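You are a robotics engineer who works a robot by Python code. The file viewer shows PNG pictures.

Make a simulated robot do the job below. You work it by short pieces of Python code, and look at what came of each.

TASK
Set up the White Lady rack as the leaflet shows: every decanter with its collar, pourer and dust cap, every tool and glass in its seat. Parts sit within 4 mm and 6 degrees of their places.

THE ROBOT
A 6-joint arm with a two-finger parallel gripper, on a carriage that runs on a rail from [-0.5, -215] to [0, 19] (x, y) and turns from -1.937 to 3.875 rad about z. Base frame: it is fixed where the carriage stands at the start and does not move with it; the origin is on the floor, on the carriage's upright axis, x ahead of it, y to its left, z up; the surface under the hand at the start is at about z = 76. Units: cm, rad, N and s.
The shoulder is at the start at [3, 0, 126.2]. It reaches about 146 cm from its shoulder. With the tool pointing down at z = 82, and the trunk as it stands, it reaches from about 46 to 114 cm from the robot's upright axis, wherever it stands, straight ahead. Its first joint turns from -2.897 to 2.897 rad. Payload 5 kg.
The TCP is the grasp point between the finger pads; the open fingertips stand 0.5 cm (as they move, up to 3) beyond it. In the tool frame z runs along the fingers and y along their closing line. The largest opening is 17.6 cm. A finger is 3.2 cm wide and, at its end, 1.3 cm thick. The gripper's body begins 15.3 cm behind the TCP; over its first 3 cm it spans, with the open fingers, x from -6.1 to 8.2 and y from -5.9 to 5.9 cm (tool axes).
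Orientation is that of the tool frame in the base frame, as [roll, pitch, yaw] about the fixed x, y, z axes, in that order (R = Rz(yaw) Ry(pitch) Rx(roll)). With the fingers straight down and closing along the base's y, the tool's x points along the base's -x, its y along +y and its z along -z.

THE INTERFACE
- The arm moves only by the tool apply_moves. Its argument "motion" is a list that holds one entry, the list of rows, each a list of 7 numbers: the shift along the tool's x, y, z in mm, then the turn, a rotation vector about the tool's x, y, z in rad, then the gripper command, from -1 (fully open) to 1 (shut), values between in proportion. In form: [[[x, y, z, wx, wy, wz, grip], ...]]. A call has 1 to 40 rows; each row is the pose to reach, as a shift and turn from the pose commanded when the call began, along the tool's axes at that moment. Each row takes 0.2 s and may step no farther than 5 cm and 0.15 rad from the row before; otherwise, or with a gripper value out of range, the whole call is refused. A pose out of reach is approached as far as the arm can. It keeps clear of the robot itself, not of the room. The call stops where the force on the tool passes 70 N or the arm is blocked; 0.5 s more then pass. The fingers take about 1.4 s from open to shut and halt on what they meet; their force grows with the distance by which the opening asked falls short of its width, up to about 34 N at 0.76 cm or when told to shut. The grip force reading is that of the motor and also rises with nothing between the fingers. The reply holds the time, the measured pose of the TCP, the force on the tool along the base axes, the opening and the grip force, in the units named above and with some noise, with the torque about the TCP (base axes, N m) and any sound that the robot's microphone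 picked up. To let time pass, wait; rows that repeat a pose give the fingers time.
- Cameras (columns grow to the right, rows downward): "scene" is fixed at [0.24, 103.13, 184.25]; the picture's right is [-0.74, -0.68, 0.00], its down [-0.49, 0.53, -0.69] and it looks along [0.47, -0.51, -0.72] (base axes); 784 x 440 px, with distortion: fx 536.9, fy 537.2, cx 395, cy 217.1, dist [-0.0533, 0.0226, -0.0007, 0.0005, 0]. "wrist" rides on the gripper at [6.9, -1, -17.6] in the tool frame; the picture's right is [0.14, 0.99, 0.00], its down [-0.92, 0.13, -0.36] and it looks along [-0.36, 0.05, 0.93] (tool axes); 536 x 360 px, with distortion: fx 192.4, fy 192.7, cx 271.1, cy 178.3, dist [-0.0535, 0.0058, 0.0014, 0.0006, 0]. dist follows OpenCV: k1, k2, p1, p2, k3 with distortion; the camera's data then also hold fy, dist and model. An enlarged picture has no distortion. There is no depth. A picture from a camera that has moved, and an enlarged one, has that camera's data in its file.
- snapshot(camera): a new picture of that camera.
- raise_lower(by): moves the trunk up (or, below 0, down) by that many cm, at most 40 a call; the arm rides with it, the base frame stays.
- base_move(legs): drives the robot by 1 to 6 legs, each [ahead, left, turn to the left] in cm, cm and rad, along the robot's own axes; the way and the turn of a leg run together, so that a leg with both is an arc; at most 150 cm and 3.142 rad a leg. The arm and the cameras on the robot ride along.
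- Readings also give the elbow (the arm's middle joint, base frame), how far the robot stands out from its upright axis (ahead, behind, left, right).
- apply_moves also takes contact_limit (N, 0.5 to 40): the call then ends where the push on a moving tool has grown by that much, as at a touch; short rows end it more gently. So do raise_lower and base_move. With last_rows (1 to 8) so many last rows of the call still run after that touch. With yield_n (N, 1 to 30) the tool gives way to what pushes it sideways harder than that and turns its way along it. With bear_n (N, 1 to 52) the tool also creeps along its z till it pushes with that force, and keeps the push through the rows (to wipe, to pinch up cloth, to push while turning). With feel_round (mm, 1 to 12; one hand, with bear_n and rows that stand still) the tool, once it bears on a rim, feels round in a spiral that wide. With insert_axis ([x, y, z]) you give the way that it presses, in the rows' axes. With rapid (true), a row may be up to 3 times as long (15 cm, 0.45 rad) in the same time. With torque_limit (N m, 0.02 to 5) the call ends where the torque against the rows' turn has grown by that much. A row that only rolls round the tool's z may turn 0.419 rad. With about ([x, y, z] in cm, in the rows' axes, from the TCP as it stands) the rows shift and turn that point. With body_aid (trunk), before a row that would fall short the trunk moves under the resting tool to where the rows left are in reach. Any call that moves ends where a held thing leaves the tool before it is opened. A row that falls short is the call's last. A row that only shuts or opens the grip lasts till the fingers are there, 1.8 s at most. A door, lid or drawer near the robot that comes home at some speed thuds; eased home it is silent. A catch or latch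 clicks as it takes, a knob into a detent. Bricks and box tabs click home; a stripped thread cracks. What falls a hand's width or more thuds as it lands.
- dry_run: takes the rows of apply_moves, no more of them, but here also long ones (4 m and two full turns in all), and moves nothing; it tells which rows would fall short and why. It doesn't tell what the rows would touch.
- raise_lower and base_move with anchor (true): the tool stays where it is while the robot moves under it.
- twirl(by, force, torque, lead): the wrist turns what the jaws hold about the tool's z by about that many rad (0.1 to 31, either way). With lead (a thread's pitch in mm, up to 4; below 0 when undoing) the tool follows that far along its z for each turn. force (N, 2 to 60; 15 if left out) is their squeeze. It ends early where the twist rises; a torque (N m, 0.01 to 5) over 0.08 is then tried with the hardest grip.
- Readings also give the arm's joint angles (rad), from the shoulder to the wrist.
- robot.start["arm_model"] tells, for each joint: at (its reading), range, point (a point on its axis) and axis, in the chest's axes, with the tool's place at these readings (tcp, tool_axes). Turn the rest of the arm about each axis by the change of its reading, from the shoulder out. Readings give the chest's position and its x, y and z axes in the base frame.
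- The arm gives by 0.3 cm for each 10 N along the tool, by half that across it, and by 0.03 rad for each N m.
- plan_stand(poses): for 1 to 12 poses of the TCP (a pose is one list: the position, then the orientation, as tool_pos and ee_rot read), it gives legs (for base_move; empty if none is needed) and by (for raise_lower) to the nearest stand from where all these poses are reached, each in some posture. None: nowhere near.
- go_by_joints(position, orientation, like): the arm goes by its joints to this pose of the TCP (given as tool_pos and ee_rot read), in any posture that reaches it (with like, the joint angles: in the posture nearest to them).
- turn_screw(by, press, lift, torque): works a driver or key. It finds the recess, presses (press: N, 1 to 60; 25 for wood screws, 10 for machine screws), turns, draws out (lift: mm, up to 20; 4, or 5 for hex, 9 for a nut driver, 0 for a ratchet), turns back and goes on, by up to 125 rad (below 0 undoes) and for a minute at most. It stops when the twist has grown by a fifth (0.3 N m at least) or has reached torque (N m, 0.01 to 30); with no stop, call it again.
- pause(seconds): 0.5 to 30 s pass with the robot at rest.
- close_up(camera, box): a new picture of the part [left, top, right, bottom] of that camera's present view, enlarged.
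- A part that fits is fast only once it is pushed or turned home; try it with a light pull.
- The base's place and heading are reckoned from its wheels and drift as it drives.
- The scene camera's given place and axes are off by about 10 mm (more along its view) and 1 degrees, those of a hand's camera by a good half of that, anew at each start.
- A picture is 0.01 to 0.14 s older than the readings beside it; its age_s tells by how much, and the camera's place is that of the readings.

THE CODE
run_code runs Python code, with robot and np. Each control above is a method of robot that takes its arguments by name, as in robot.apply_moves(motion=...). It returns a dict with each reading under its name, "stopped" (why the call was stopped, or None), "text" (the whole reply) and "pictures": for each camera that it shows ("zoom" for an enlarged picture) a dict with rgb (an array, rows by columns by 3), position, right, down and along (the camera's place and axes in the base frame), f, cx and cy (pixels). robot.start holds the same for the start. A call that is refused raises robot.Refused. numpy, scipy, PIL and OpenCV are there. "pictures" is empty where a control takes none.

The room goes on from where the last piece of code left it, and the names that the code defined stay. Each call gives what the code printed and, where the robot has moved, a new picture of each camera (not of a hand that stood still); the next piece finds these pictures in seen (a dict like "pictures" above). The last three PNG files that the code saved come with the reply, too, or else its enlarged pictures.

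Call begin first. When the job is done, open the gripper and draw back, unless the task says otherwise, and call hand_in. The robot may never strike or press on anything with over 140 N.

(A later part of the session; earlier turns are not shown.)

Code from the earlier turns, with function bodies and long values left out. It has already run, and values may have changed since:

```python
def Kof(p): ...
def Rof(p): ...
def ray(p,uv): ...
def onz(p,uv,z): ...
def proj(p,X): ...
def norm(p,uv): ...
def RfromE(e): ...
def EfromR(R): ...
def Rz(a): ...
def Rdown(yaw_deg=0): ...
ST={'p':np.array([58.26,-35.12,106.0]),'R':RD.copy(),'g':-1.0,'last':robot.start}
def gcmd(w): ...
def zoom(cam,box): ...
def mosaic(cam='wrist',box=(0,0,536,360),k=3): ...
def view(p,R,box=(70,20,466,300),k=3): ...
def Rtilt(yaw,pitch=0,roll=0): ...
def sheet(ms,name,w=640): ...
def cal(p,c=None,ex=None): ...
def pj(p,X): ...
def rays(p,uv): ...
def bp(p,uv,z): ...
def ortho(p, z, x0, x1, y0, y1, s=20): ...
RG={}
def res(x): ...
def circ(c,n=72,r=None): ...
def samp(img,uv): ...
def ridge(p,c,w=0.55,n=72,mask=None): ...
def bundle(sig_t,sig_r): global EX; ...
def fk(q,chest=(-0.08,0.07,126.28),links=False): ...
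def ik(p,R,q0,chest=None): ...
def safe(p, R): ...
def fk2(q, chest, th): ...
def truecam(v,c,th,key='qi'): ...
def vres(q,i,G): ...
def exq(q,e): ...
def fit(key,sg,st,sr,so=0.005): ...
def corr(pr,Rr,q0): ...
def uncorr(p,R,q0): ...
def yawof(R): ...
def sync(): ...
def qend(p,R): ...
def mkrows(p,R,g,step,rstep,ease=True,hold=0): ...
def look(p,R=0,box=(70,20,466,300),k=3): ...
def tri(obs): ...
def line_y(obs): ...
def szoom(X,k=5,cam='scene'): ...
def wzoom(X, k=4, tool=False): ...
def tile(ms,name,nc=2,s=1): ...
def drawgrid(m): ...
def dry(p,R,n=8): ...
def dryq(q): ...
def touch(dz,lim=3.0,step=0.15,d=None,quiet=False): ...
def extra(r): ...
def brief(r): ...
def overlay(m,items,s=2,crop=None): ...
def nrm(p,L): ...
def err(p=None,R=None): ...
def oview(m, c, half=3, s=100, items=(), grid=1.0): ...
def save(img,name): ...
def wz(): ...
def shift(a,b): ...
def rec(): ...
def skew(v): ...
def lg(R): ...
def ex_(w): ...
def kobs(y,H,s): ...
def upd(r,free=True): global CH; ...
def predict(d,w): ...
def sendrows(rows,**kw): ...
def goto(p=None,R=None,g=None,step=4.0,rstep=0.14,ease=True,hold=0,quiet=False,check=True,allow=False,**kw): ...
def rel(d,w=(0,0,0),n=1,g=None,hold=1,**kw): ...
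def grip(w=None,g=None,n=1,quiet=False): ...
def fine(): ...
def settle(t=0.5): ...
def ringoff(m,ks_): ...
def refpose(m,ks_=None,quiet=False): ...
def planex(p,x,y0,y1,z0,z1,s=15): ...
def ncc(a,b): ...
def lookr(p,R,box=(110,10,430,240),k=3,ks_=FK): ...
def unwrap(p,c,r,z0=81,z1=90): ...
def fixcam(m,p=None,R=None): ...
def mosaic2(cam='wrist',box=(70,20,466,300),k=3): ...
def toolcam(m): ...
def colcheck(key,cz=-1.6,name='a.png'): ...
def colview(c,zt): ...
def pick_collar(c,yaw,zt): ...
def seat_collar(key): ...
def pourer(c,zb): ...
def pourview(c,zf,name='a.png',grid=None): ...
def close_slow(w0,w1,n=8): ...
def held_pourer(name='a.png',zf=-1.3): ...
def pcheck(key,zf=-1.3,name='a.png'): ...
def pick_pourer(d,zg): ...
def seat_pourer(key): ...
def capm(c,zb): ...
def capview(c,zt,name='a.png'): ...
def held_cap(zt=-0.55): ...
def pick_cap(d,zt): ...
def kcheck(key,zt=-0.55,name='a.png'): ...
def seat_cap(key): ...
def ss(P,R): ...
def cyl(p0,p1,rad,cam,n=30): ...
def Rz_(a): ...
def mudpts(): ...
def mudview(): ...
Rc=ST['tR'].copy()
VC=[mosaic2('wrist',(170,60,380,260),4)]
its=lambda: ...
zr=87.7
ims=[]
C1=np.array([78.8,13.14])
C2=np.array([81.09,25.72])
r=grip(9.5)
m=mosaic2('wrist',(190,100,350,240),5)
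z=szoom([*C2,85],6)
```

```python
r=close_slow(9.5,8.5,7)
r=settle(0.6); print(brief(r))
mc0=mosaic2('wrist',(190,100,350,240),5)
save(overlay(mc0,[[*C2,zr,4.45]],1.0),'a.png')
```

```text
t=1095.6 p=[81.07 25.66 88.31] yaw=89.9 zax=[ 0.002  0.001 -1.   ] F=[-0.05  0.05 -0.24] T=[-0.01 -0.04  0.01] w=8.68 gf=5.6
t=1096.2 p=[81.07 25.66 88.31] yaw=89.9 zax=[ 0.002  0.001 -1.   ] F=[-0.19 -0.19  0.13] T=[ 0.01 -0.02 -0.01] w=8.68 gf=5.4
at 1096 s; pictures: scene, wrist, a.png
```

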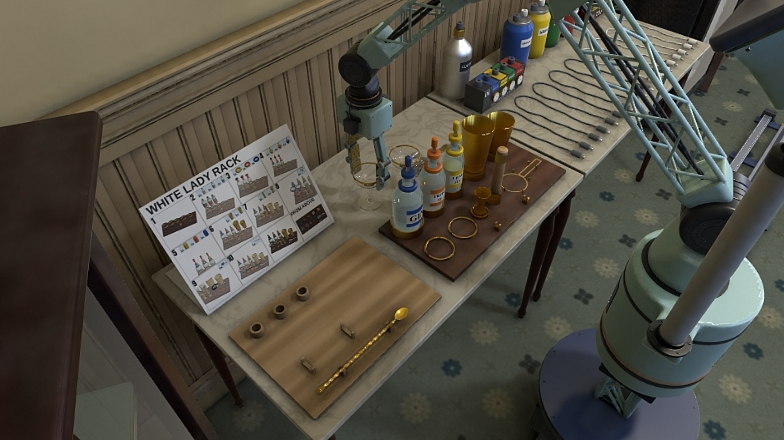

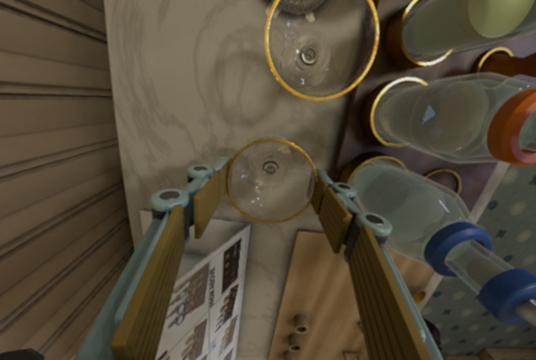

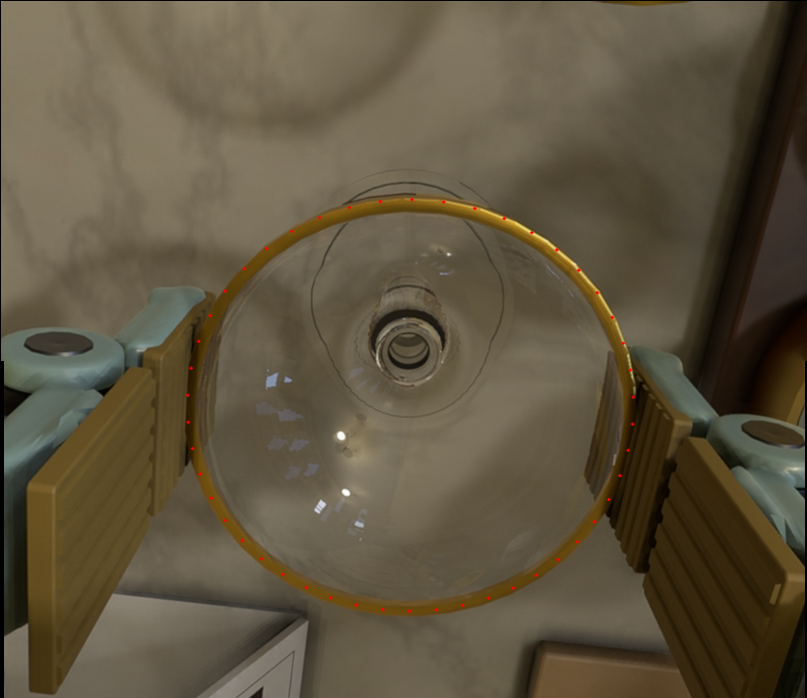

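```python
r=close_slow(8.5,8.3,2)
r=settle(0.8); print(brief(r))
r=goto([*C2,89.3],Rdown(90),step=0.3)
r=settle(1.0); print(brief(r))
m=mosaic2('wrist',(190,100,350,240),5)
tile([mc0['rgb'],m['rgb']],'a.png',2,1)
```

```text
t=1097.4 p=[81.05 25.67 88.32] yaw=89.9 zax=[ 0.001  0.001 -1.   ] F=[ 0.24  0.11 -0.08] T=[ 0.01 -0.01  0.01] w=8.68 gf=15.2
t=1098.2 p=[81.05 25.67 88.32] yaw=89.9 zax=[ 0.001  0.001 -1.   ] F=[0.24 0.12 0.22] T=[0.01 0.   0.01] w=8.68 gf=15.0
t=1099.5 p=[81.16 25.77 89.28] yaw=90.0 zax=[ 0.001  0.001 -1.   ] F=[-0.4 -0.4 -0.9] T=[-0.02 -0.03  0.02] w=8.68 gf=15.3
t=1100.5 p=[81.16 25.77 89.28] yaw=89.9 zax=[ 0.001  0.001 -1.   ] F=[-0.24  0.11 -1.79] T=[-0.03  0.   -0.02] w=8.68 gf=14.8
at 1101 s; pictures: scene, wrist, a.png
```

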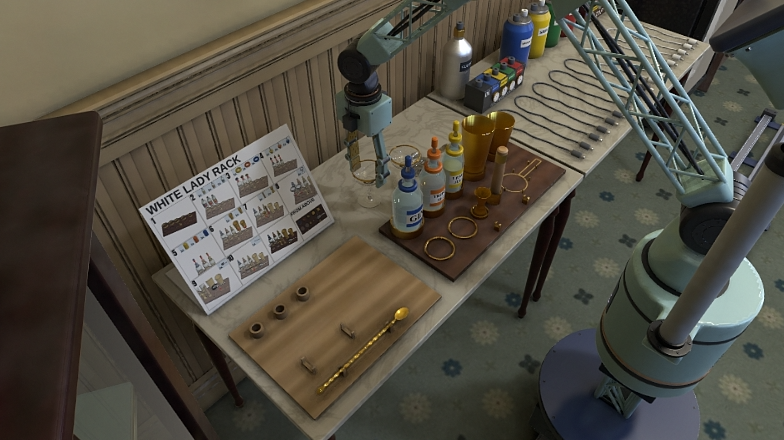

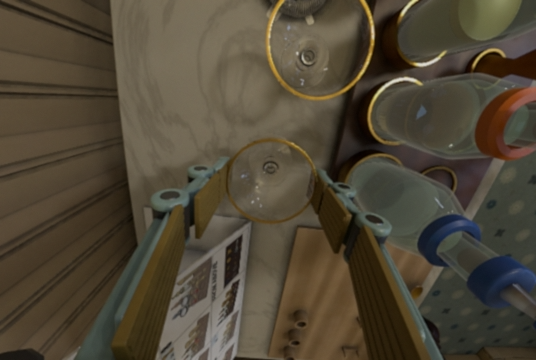

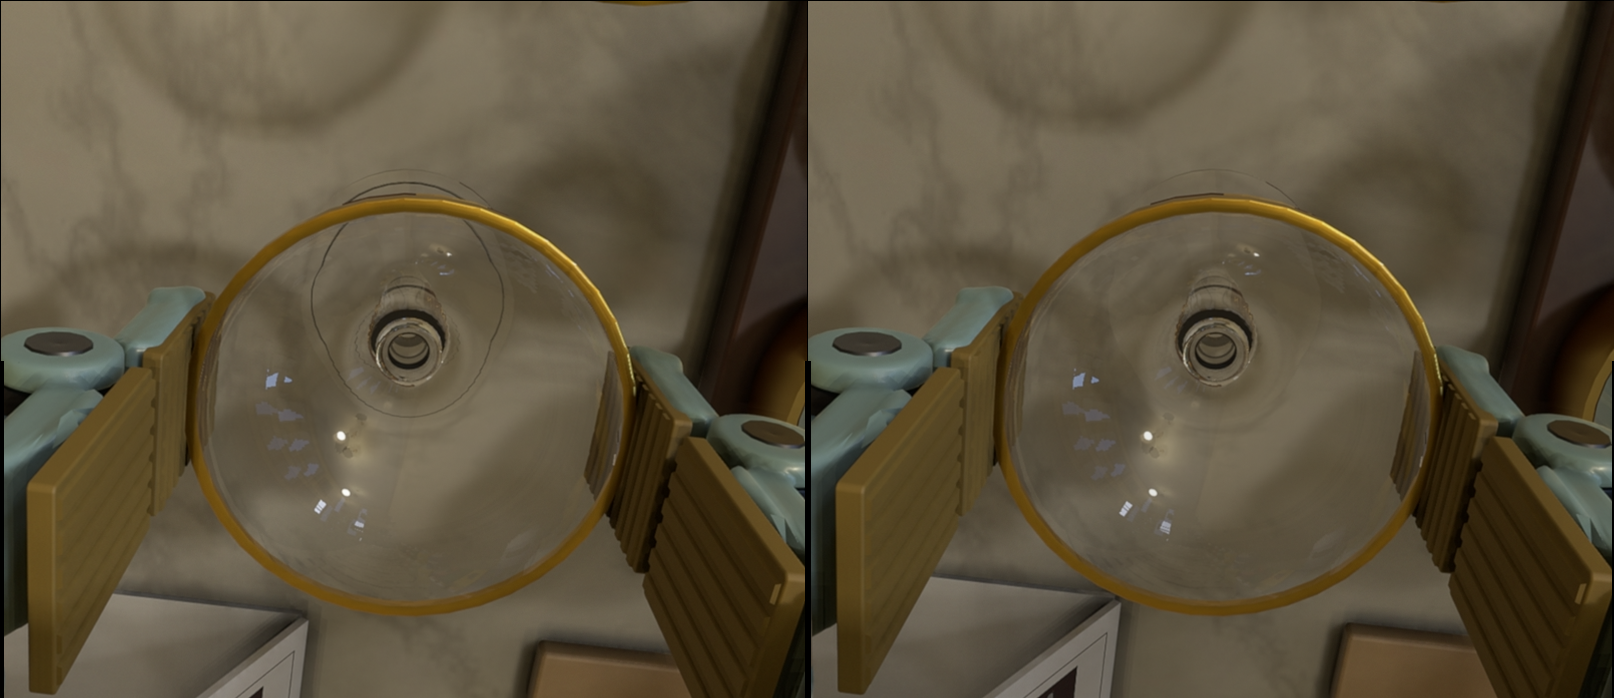

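```python
r=goto([*C2,93],Rdown(90),step=1.2)
r=goto([79,34,93],Rdown(90),step=2)
r=goto([75,42,93],Rdown(90),step=2)
r=goto([60,43,93],Rdown(90),step=2.5)
r=goto([54.41,42,93],Rdown(0),step=2.5,rstep=0.1)
k=RG['cA']
r=goto([k[0],k[1],93],Rdown(0),step=2.5)
r=goto([k[0],k[1],90.9],Rdown(0),step=0.5,contact_limit=2.5)
settle(0.5)
def coupeview(k,zf):
    m=mosaic2('wrist',(190,100,350,240),5)
    its=[[k[0],k[1],k[2],k[3]],[k[0],k[1],zf+11.15,4.45]]
    save(overlay(m,its,1.6),'a.png')
    z=szoom([k[0],k[1],82],6); save(overlay(z,its+[[k[0],k[1],zf+0.15,3.35]],2),'b.png')
    return m,z
m,z=coupeview(k,76.55+90.9-88.3)
```

```text
t=1101.9 p=[81.12 25.72 92.96] yaw=89.9 zax=[ 0.001  0.001 -1.   ] F=[-0.9  0.7 -1.3] T=[ 0.01 -0.01  0.01] w=8.68 gf=14.8
t=1103.7 p=[79.02 34.05 92.92] yaw=89.9 zax=[-0.     0.001 -1.   ] F=[-0.1 -0.3 -1.5] T=[-0.01 -0.03  0.04] w=8.68 gf=15.5
t=1105.5 p=[75.03 41.96 93.03] yaw=89.9 zax=[-0.     0.001 -1.   ] F=[ 0.3 -0.3 -1.2] T=[ 0.06  0.01 -0.01] w=8.68 gf=15.2
t=1108.0 p=[60.1  43.02 93.01] yaw=90.0 zax=[-0.     0.001 -1.   ] F=[ 0.6  0.4 -1. ] T=[-0.02  0.04  0.01] w=8.68 gf=15.3
t=1113.1 p=[54.41 41.99 93.05] yaw=0.2 zax=[ 0.001 -0.002 -1.   ] F=[ 0.  -0.4 -1.1] T=[-0.01 -0.04 -0.03] w=8.68 gf=15.3
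t=1116.5 p=[54.35 17.16 92.89] yaw=-0.2 zax=[ 0.002 -0.003 -1.   ] F=[ 0.4  0.  -2.3] T=[-0.02  0.01  0.  ] w=8.68 gf=14.9
t=1118.3 p=[54.35 17.17 91.  ] yaw=-0.1 zax=[ 0.003 -0.002 -1.   ] F=[-0.6 -0.9 -1.8] T=[0.04 0.02 0.01] w=8.68 gf=15.4
at 1119 s; pictures: scene, wrist, a.png, b.png
```

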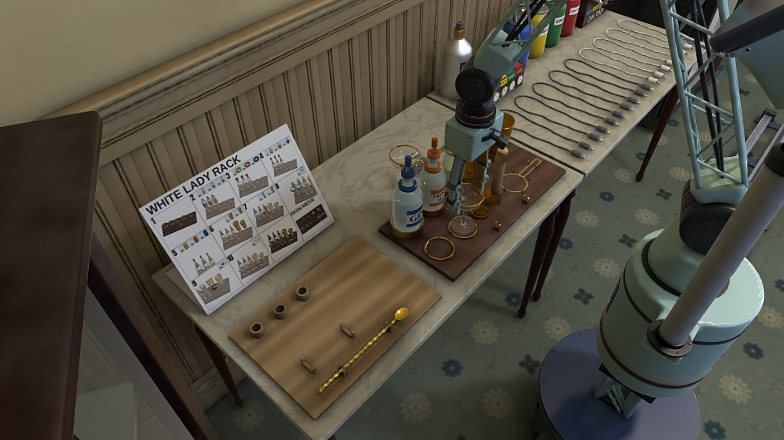

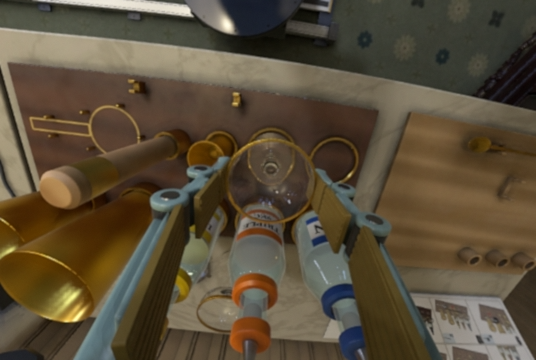

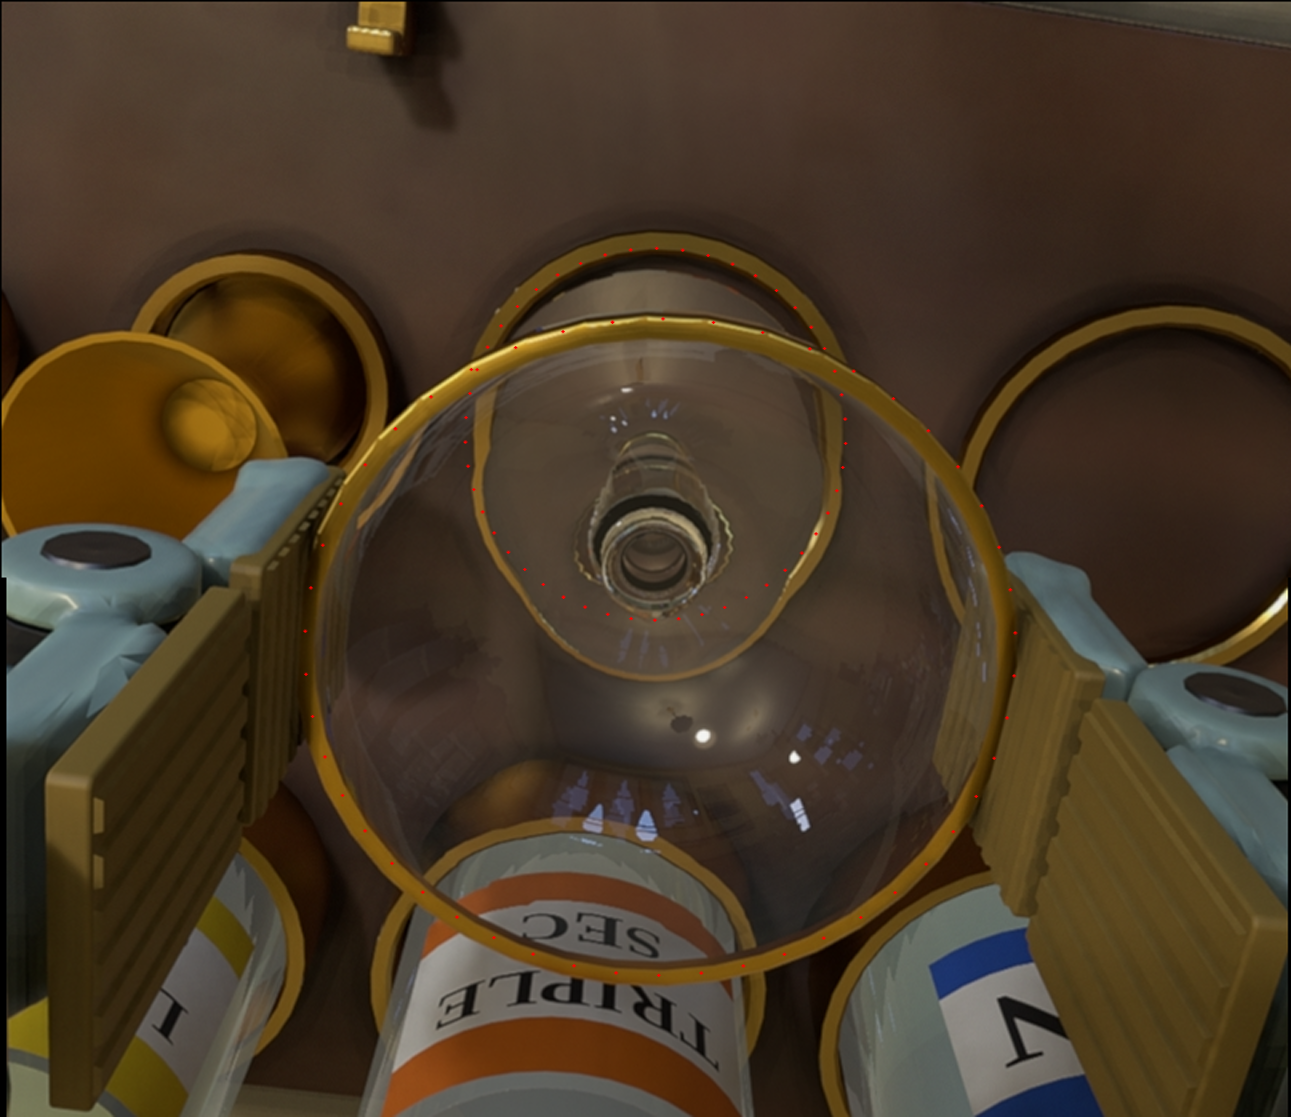

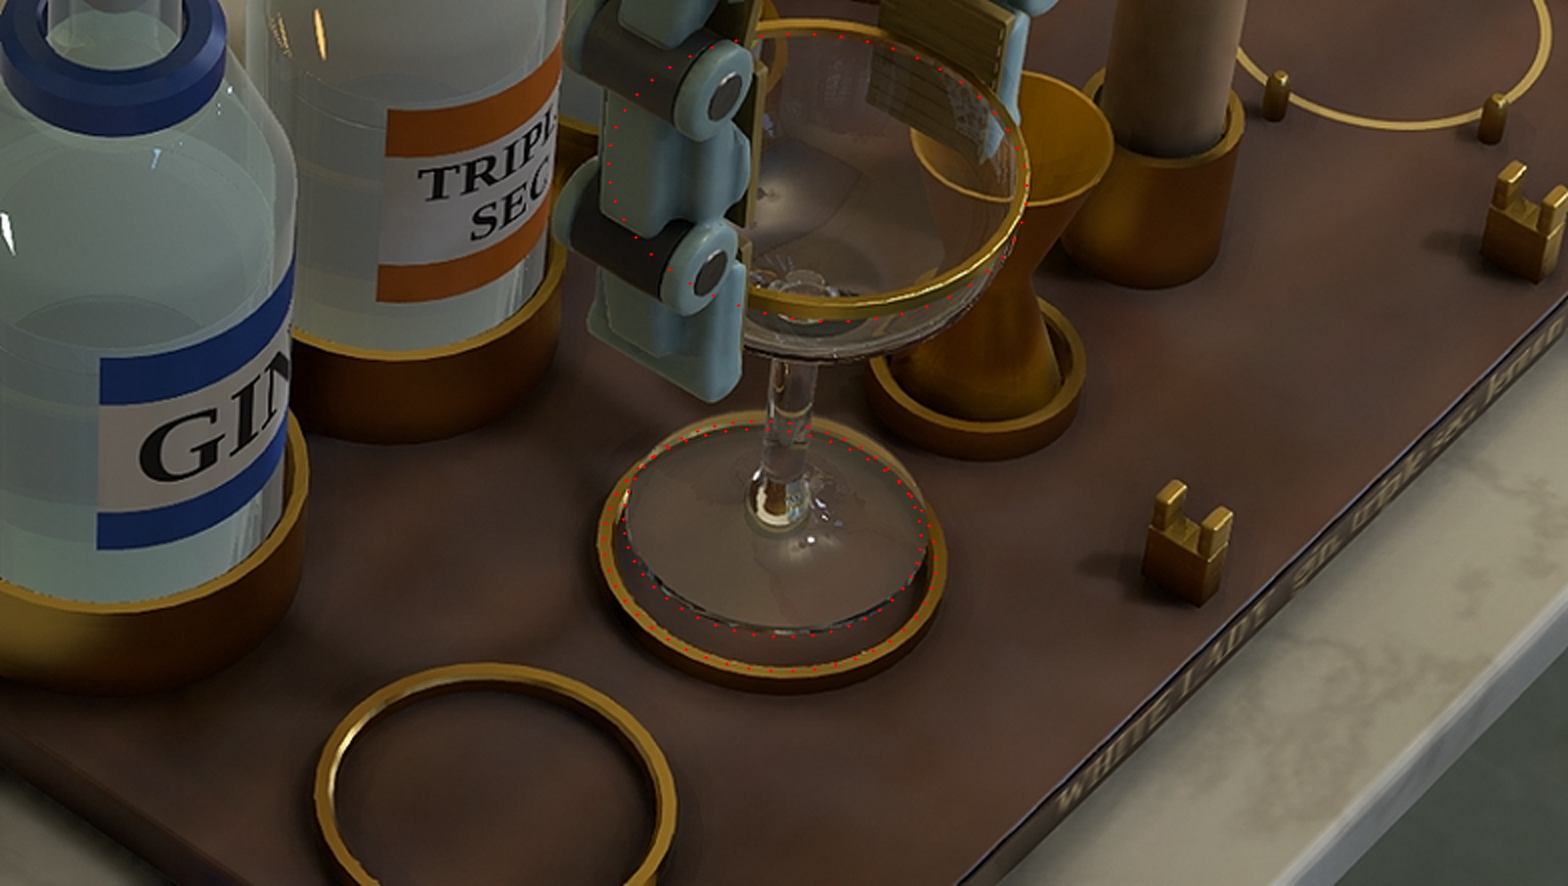

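```python
r=rel([-0.12,0,-0.4],n=2,hold=2)
r=touch(1.3,lim=2.2,step=0.06)
r=settle(0.6); print(brief(r))
m,z=coupeview(k,77.97)
```

```text
t=1123.2 p=[54.23 17.18 89.7 ] yaw=-0.1 zax=[-0.002  0.001 -1.   ] F=[ 0.5  0.2 -1. ] T=[ 0.   -0.02  0.  ] w=8.68 gf=15.1 STOP:stopped in row 15: the force on the tool changed by as much as was asked; t
t=1123.8 p=[54.23 17.18 89.7 ] yaw=-0.1 zax=[-0.002  0.001 -1.   ] F=[-0.05  0.01 -1.39] T=[ 0.03 -0.03 -0.01] w=8.68 gf=15.0
at 1124 s; pictures: scene, wrist, a.png, b.png
```

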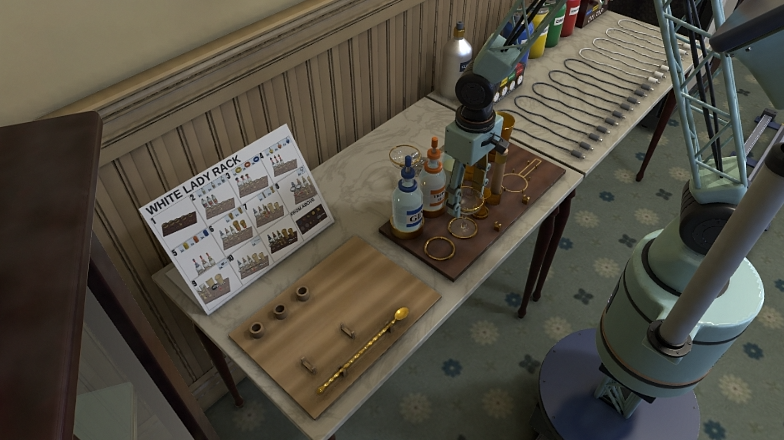

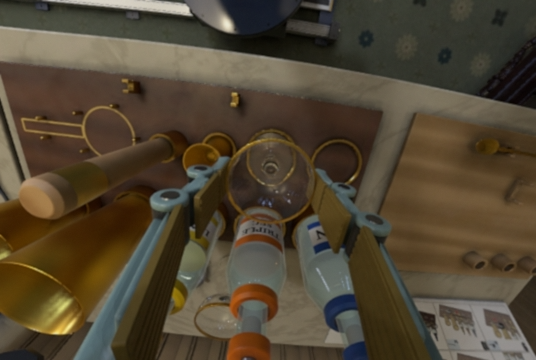

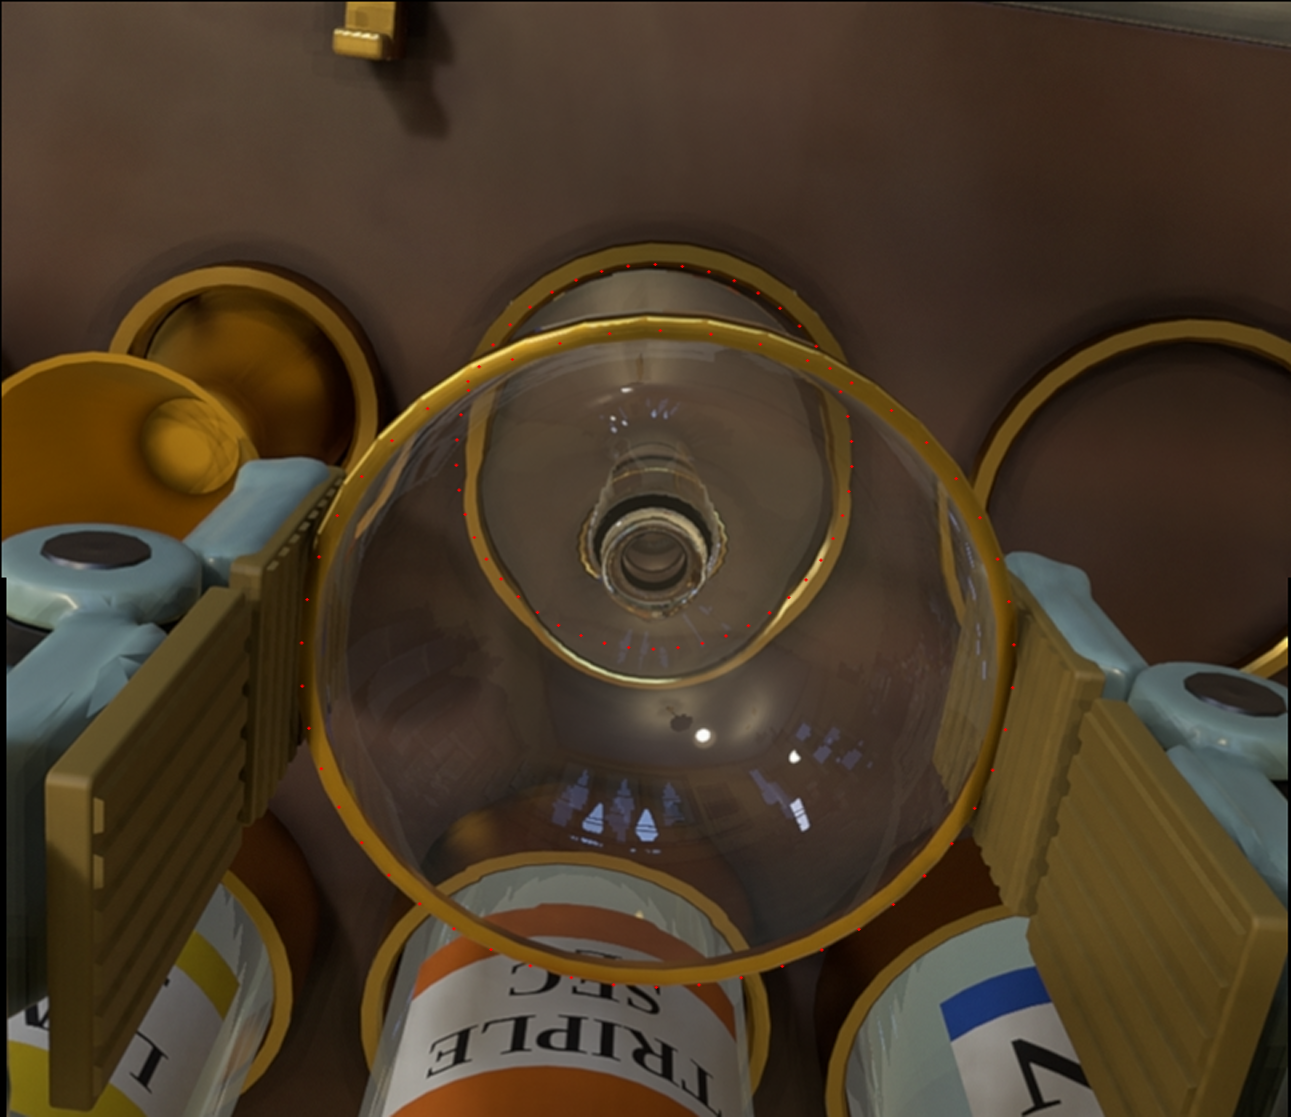

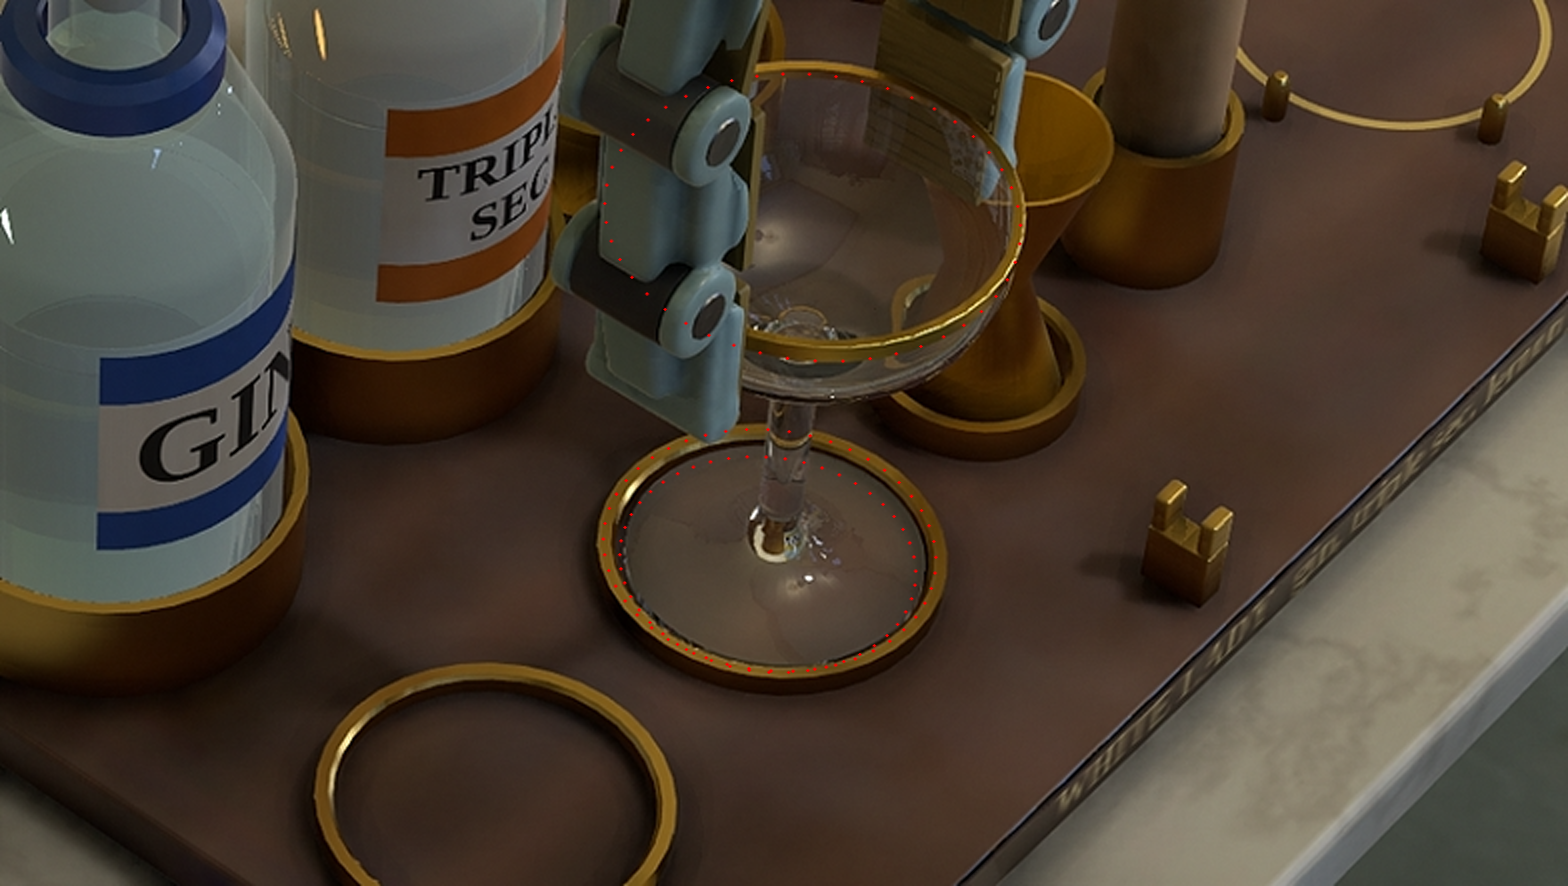

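```python
def easedown(thr=-0.4,n=6,dz=0.05):
    for i in range(n):
        rel([0,0,-dz],hold=1)
        r=settle(0.8); F=np.array(r['force'] if 'force' in r else r['tool_force']); print(brief(r))
        if F[2]>thr: break
    return r
r=robot.pause(seconds=0.5); print([x for x in r.keys()])
```

```text
['stopped', 'text', 't', 'tool_pos', 'ee_rot', 'wrist_force', 'mean force', 'wrist_torque', 'grip_width', 'grip_force', 'joint angles', 'elbow', 'trunk travel left (down, up)', 'robot x, y, heading', 'stands out', 'chest position', 'chest axes', 'pictures']
at 1124 s; pictures: scene, wrist
```

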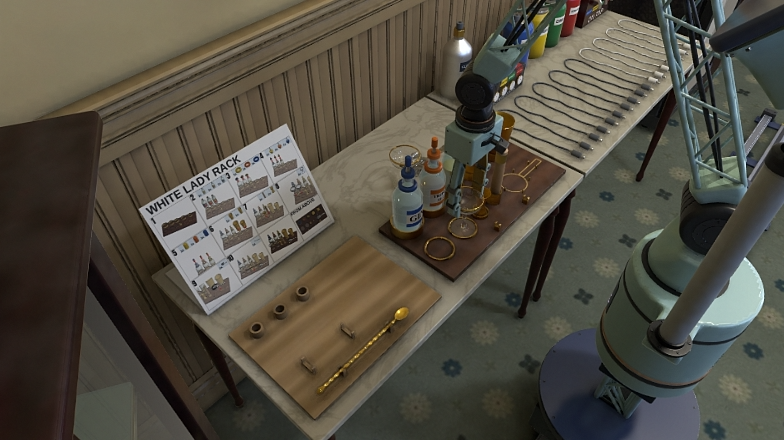

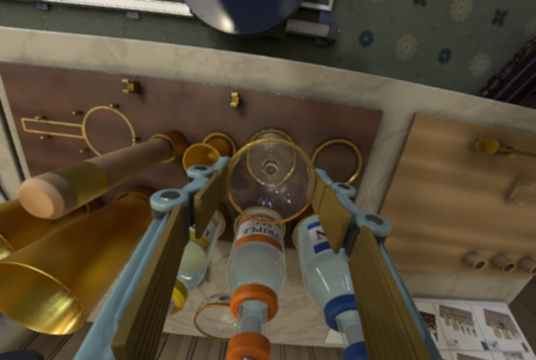

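```python
def easedown(thr=-0.5,n=6,dz=0.04):
    for i in range(n):
        rel([0,0,-dz],hold=1)
        r=settle(0.8); F=np.array(r['mean force']); print(brief(r))
        if F[2]>thr: break
    return r
r=easedown()
```

```text
t=1125.5 p=[54.2  17.2  89.66] yaw=-0.1 zax=[-0.001  0.002 -1.   ] F=[-0.1  -0.1  -0.54] T=[ 0.02 -0.01 -0.01] w=8.68 gf=15.1
t=1126.8 p=[54.2  17.2  89.63] yaw=-0.1 zax=[-0.001  0.002 -1.   ] F=[-0.37 -0.2  -0.23] T=[ 0.07 -0.03  0.05] w=8.68 gf=14.3
at 1127 s; pictures: scene, wrist
```

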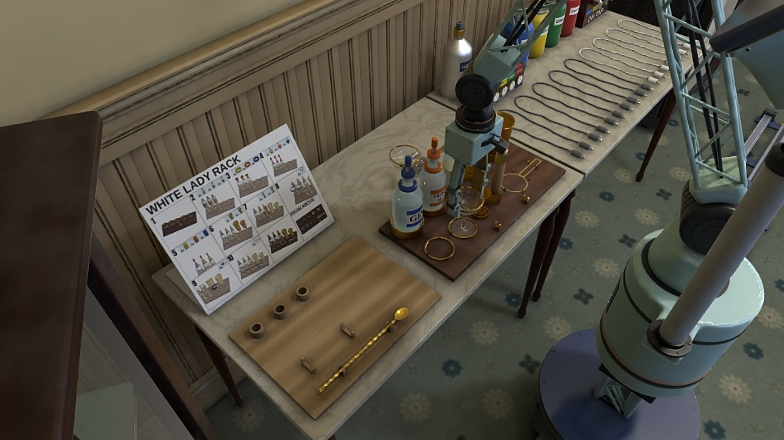

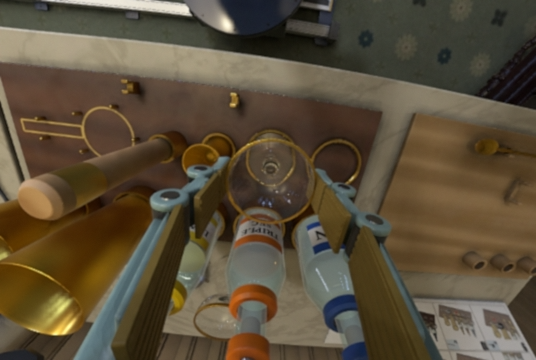

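```python
r=close_slow(8.3,9.5,7)
r=grip(10.1)
P=ST['tp'].copy()
r=goto([P[0],P[1],95],Rdown(0),step=0.8,contact_limit=2.5); print(r['stopped'])
settle(0.5)
m=mosaic2('wrist',(150,70,390,240),4)
mr=refpose(m,['str','cB','jig','mud'])
a=oview(mr,(k[0],k[1],89.1),5.5,80,[[k[0],k[1],89.1,4.45]])
z=szoom([k[0],k[1],82],6); b=overlay(z,[[k[0],k[1],k[2],k[3]],[k[0],k[1],89.1,4.45]],2)
tile([a,b[:880,340:1220]],'a.png',2,1)
r=goto([55.5,15,109],Rdown(0),step=3)
r=goto([78.8,13.14,109],Rdown(90),step=3.5)
r=goto([*C1,93],Rdown(90),step=2.5,g=gcmd(10.3))
settle(0.5)
m=mosaic2('wrist',(190,80,350,240),5)
save(oview(m,(*C1,zr),5.5,80,[[*C1,zr,4.45]]),'b.png')
```

```text
t=1129.4 p=[54.21 17.19 89.6 ] yaw=-0.1 zax=[ 0.     0.003 -1.   ] F=[-0.22  0.16  0.09] T=[ 0.   -0.01  0.06] w=9.49 gf=0.0
t=1130.0 p=[54.21 17.19 89.6 ] yaw=-0.1 zax=[ 0.     0.003 -1.   ] F=[ 0.13 -0.03  0.01] T=[-0.01  0.01  0.01] w=10.09 gf=0.2
t=1132.9 p=[54.25 17.22 95.04] yaw=-0.1 zax=[-0.     0.003 -1.   ] F=[-0.2  0.7  0. ] T=[ 0.   -0.01  0.02] w=10.09 gf=0.1
None
refpose {'cB': 61, 'jig': 47, 'mud': 48} [ 0.136 -0.13   0.045] [ 1.357 -1.259 -1.395] med 0.022036211935928435
t=1135.6 p=[ 55.47  15.03 109.06] yaw=-0.1 zax=[-0.     0.003 -1.   ] F=[ 0.3 -0.7 -0.7] T=[ 0.01  0.01 -0.02] w=10.09 gf=0.0
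t=1139.5 p=[ 78.79  13.18 108.99] yaw=90.1 zax=[ 0.002 -0.001 -1.   ] F=[-0.5  0.3  0.3] T=[ 0.01 -0.03  0.  ] w=10.09 gf=0.0
t=1141.9 p=[78.83 13.17 93.01] yaw=90.1 zax=[ 0.002 -0.    -1.   ] F=[1.  0.3 0.1] T=[ 0.   -0.02  0.  ] w=10.25 gf=0.0
at 1142 s; pictures: scene, wrist, a.png, b.png
```

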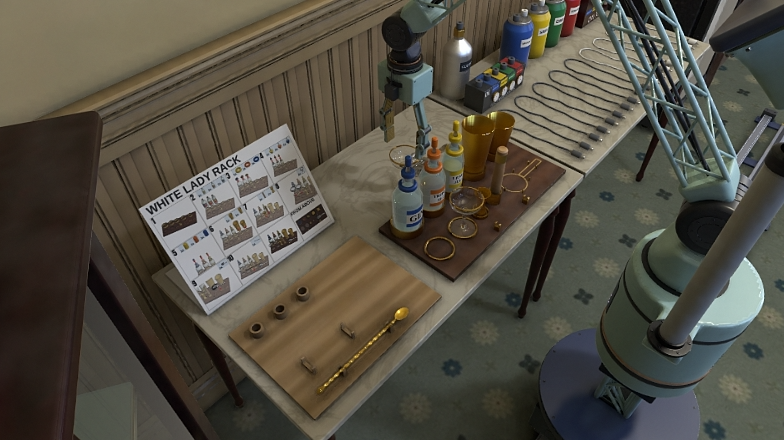

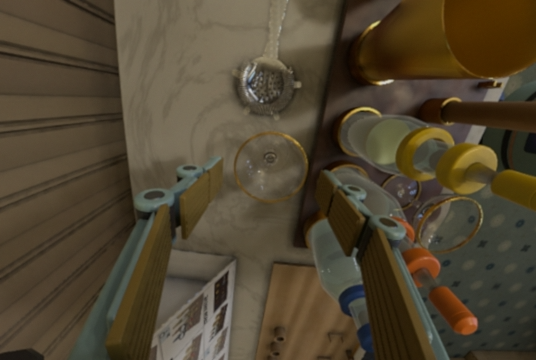

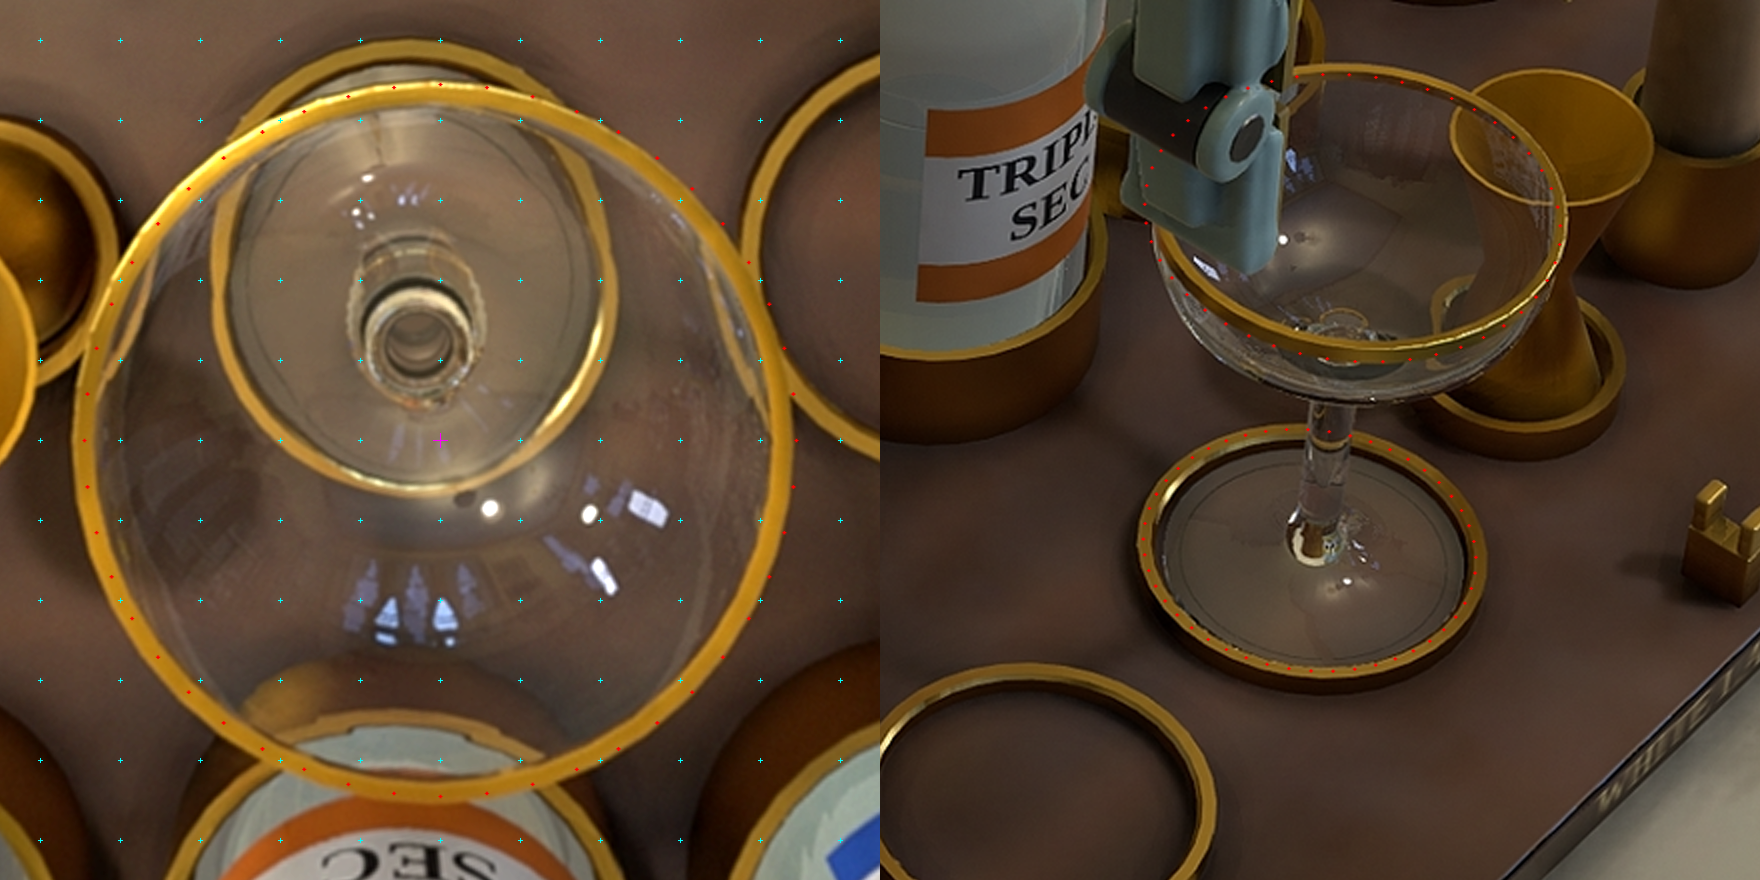

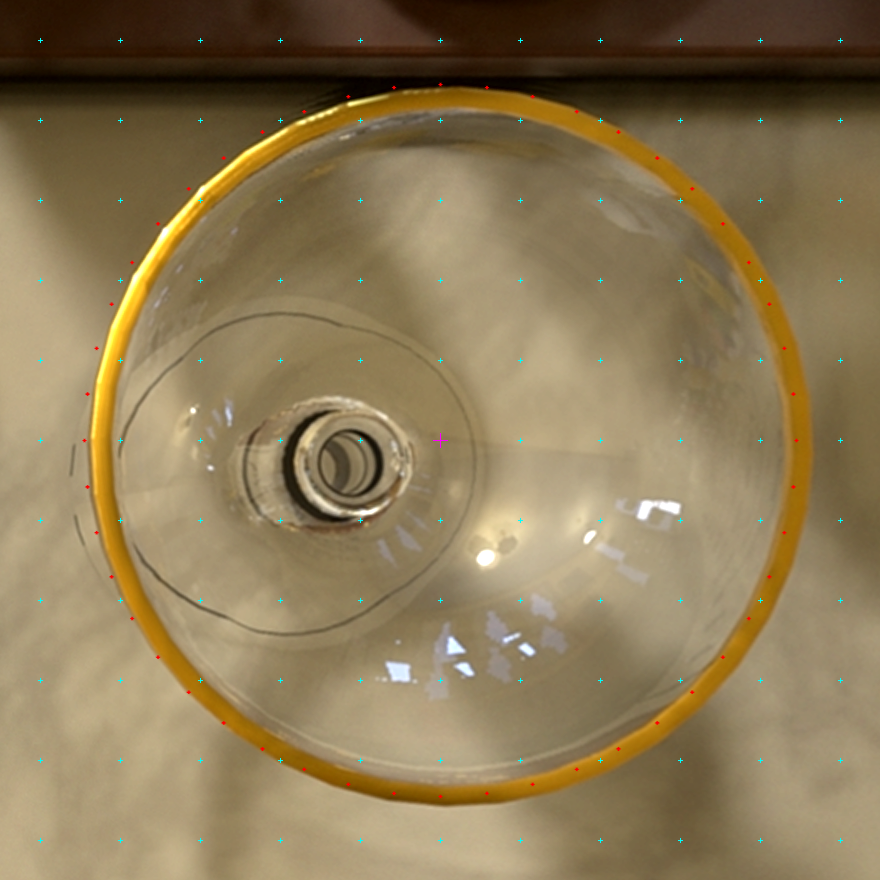

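```python
C1=np.array([78.85,13.23])
r=goto([*C1,88.3],Rdown(90),step=0.6,contact_limit=2.5)
print(r['stopped'])
r=grip(9.5)
m=mosaic2('wrist',(190,100,350,240),5)
a=overlay(m,[[*C1,zr,4.45]],1)
r=close_slow(9.5,8.36,8)
r=settle(0.6); print(brief(r))
mc0=mosaic2('wrist',(190,100,350,240),5)
tile([a,overlay(mc0,[[*C1,zr,4.45]],1.0)],'a.png',2,1)
```

```text
t=1145.4 p=[78.87 13.14 88.33] yaw=90.1 zax=[ 0.001  0.    -1.   ] F=[-0.2  0.1  0.2] T=[-0.04  0.01 -0.03] w=10.25 gf=0.0
None
t=1145.9 p=[78.87 13.14 88.33] yaw=90.1 zax=[ 0.001 -0.    -1.   ] F=[ 0.01  0.24 -0.53] T=[0.03 0.01 0.02] w=9.47 gf=0.1
t=1148.1 p=[78.87 13.14 88.33] yaw=90.1 zax=[ 0.002 -0.    -1.   ] F=[-0.02  0.17 -0.49] T=[-0.03 -0.02  0.  ] w=8.68 gf=11.6
t=1148.7 p=[78.87 13.14 88.33] yaw=90.1 zax=[ 0.002 -0.    -1.   ] F=[-0.37 -0.16  0.32] T=[-0.02 -0.02 -0.01] w=8.68 gf=12.5
at 1149 s; pictures: scene, wrist, a.png
```

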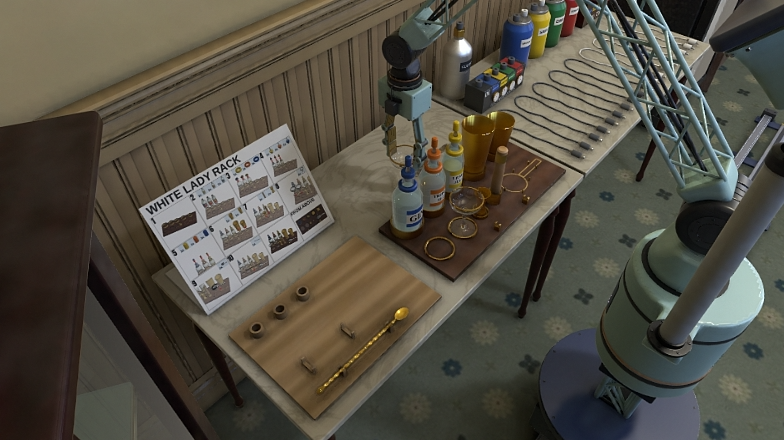

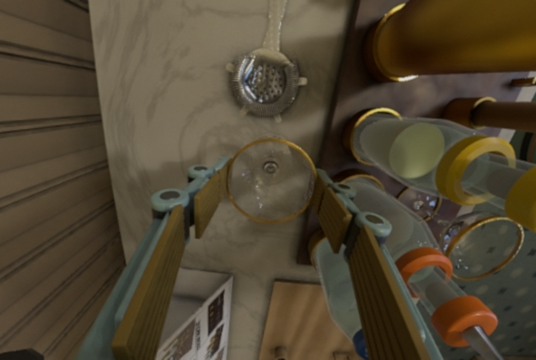

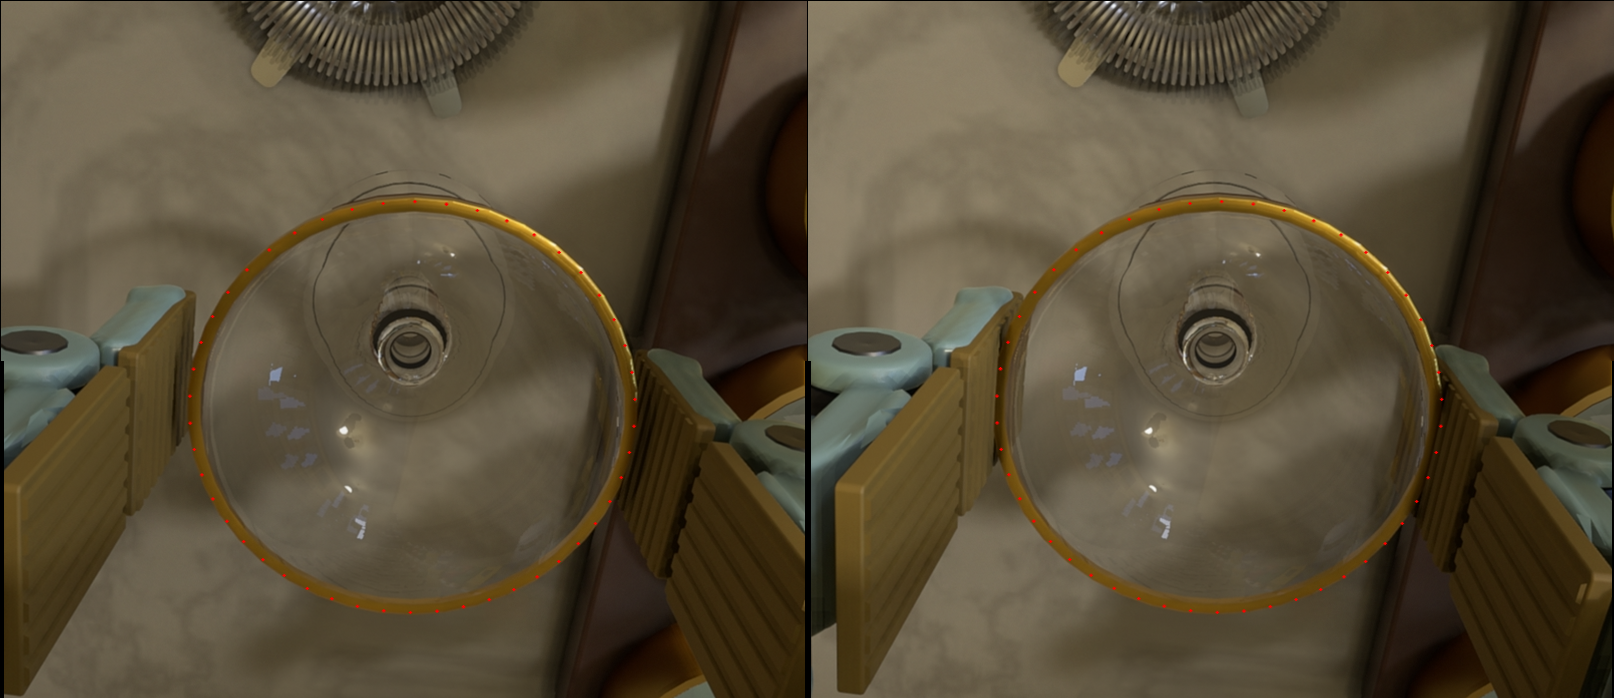

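```python
r=goto([*C1,89.3],Rdown(90),step=0.3)
r=goto([79.8,13.5,93],Rdown(90),step=1.2)
r=goto([81,26,93],Rdown(90),step=2.2)
r=goto([79.5,34,93],Rdown(90),step=2)
r=goto([75,42,93],Rdown(90),step=2)
r=goto([60,43,93],Rdown(90),step=2.5)
r=goto([54.2,42,93],Rdown(128),step=2.5,rstep=0.1)
k=RG['cB']
r=goto([k[0]-0.2,k[1]+3,93],Rdown(128),step=2,contact_limit=3); print(r['stopped'])
r=goto([k[0]-0.12,k[1],93],Rdown(128),step=1,contact_limit=3); print(r['stopped'])
r=goto([k[0]-0.12,k[1],90.7],Rdown(128),step=0.5,contact_limit=2.5); print(r['stopped'])
settle(0.5)
m,z=coupeview(k,76.55+90.7-88.3)
```

```text
t=1150.0 p=[78.92 13.23 89.35] yaw=90.1 zax=[ 0. -0. -1.] F=[-0.5  0.4 -1.8] T=[-0.01  0.02 -0.02] w=8.68 gf=12.1
t=1151.3 p=[79.75 13.54 92.99] yaw=90.1 zax=[ 0.001 -0.    -1.   ] F=[ 0.1  0.1 -0.7] T=[-0.04  0.01  0.01] w=8.68 gf=12.4
t=1153.4 p=[81.01 26.05 93.04] yaw=90.1 zax=[ 0.    -0.002 -1.   ] F=[ 0.6  0.5 -2.5] T=[-0.05  0.    0.  ] w=8.68 gf=12.1
t=1155.1 p=[79.52 34.01 92.91] yaw=90.1 zax=[ 0.001 -0.002 -1.   ] F=[-0.7  0.2 -1. ] T=[-0.03 -0.06  0.  ] w=8.68 gf=11.6
t=1157.0 p=[75.06 41.91 93.03] yaw=90.1 zax=[-0.  0. -1.] F=[ 0.3  0.1 -1.9] T=[ 0.02  0.02 -0.02] w=8.68 gf=11.7
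t=1159.5 p=[60.04 43.05 93.09] yaw=90.1 zax=[-0.     0.001 -1.   ] F=[-1.6  0.3 -1.3] T=[ 0.06 -0.04  0.02] w=8.68 gf=12.1
t=1161.9 p=[54.21 41.94 92.88] yaw=127.8 zax=[ 0.    -0.001 -1.   ] F=[ 0.   0.4 -2.5] T=[-0.03 -0.03 -0.01] w=8.68 gf=12.2
t=1167.2 p=[54.2  30.2  93.01] yaw=128.0 zax=[-0.001 -0.001 -1.   ] F=[ 0.4  0.  -1.6] T=[-0.03  0.    0.01] w=8.68 gf=11.6
None
t=1169.0 p=[54.29 27.19 92.99] yaw=128.1 zax=[-0.  0. -1.] F=[-0.1 -0.5 -1.5] T=[ 0.04  0.02 -0.02] w=8.68 gf=12.3
None
t=1170.9 p=[54.27 27.24 90.75] yaw=128.0 zax=[-0.001 -0.001 -1.   ] F=[-0.1 -0.1 -2.2] T=[ 0.04 -0.01  0.01] w=8.68 gf=11.8
None
at 1171 s; pictures: scene, wrist, a.png, b.png
```

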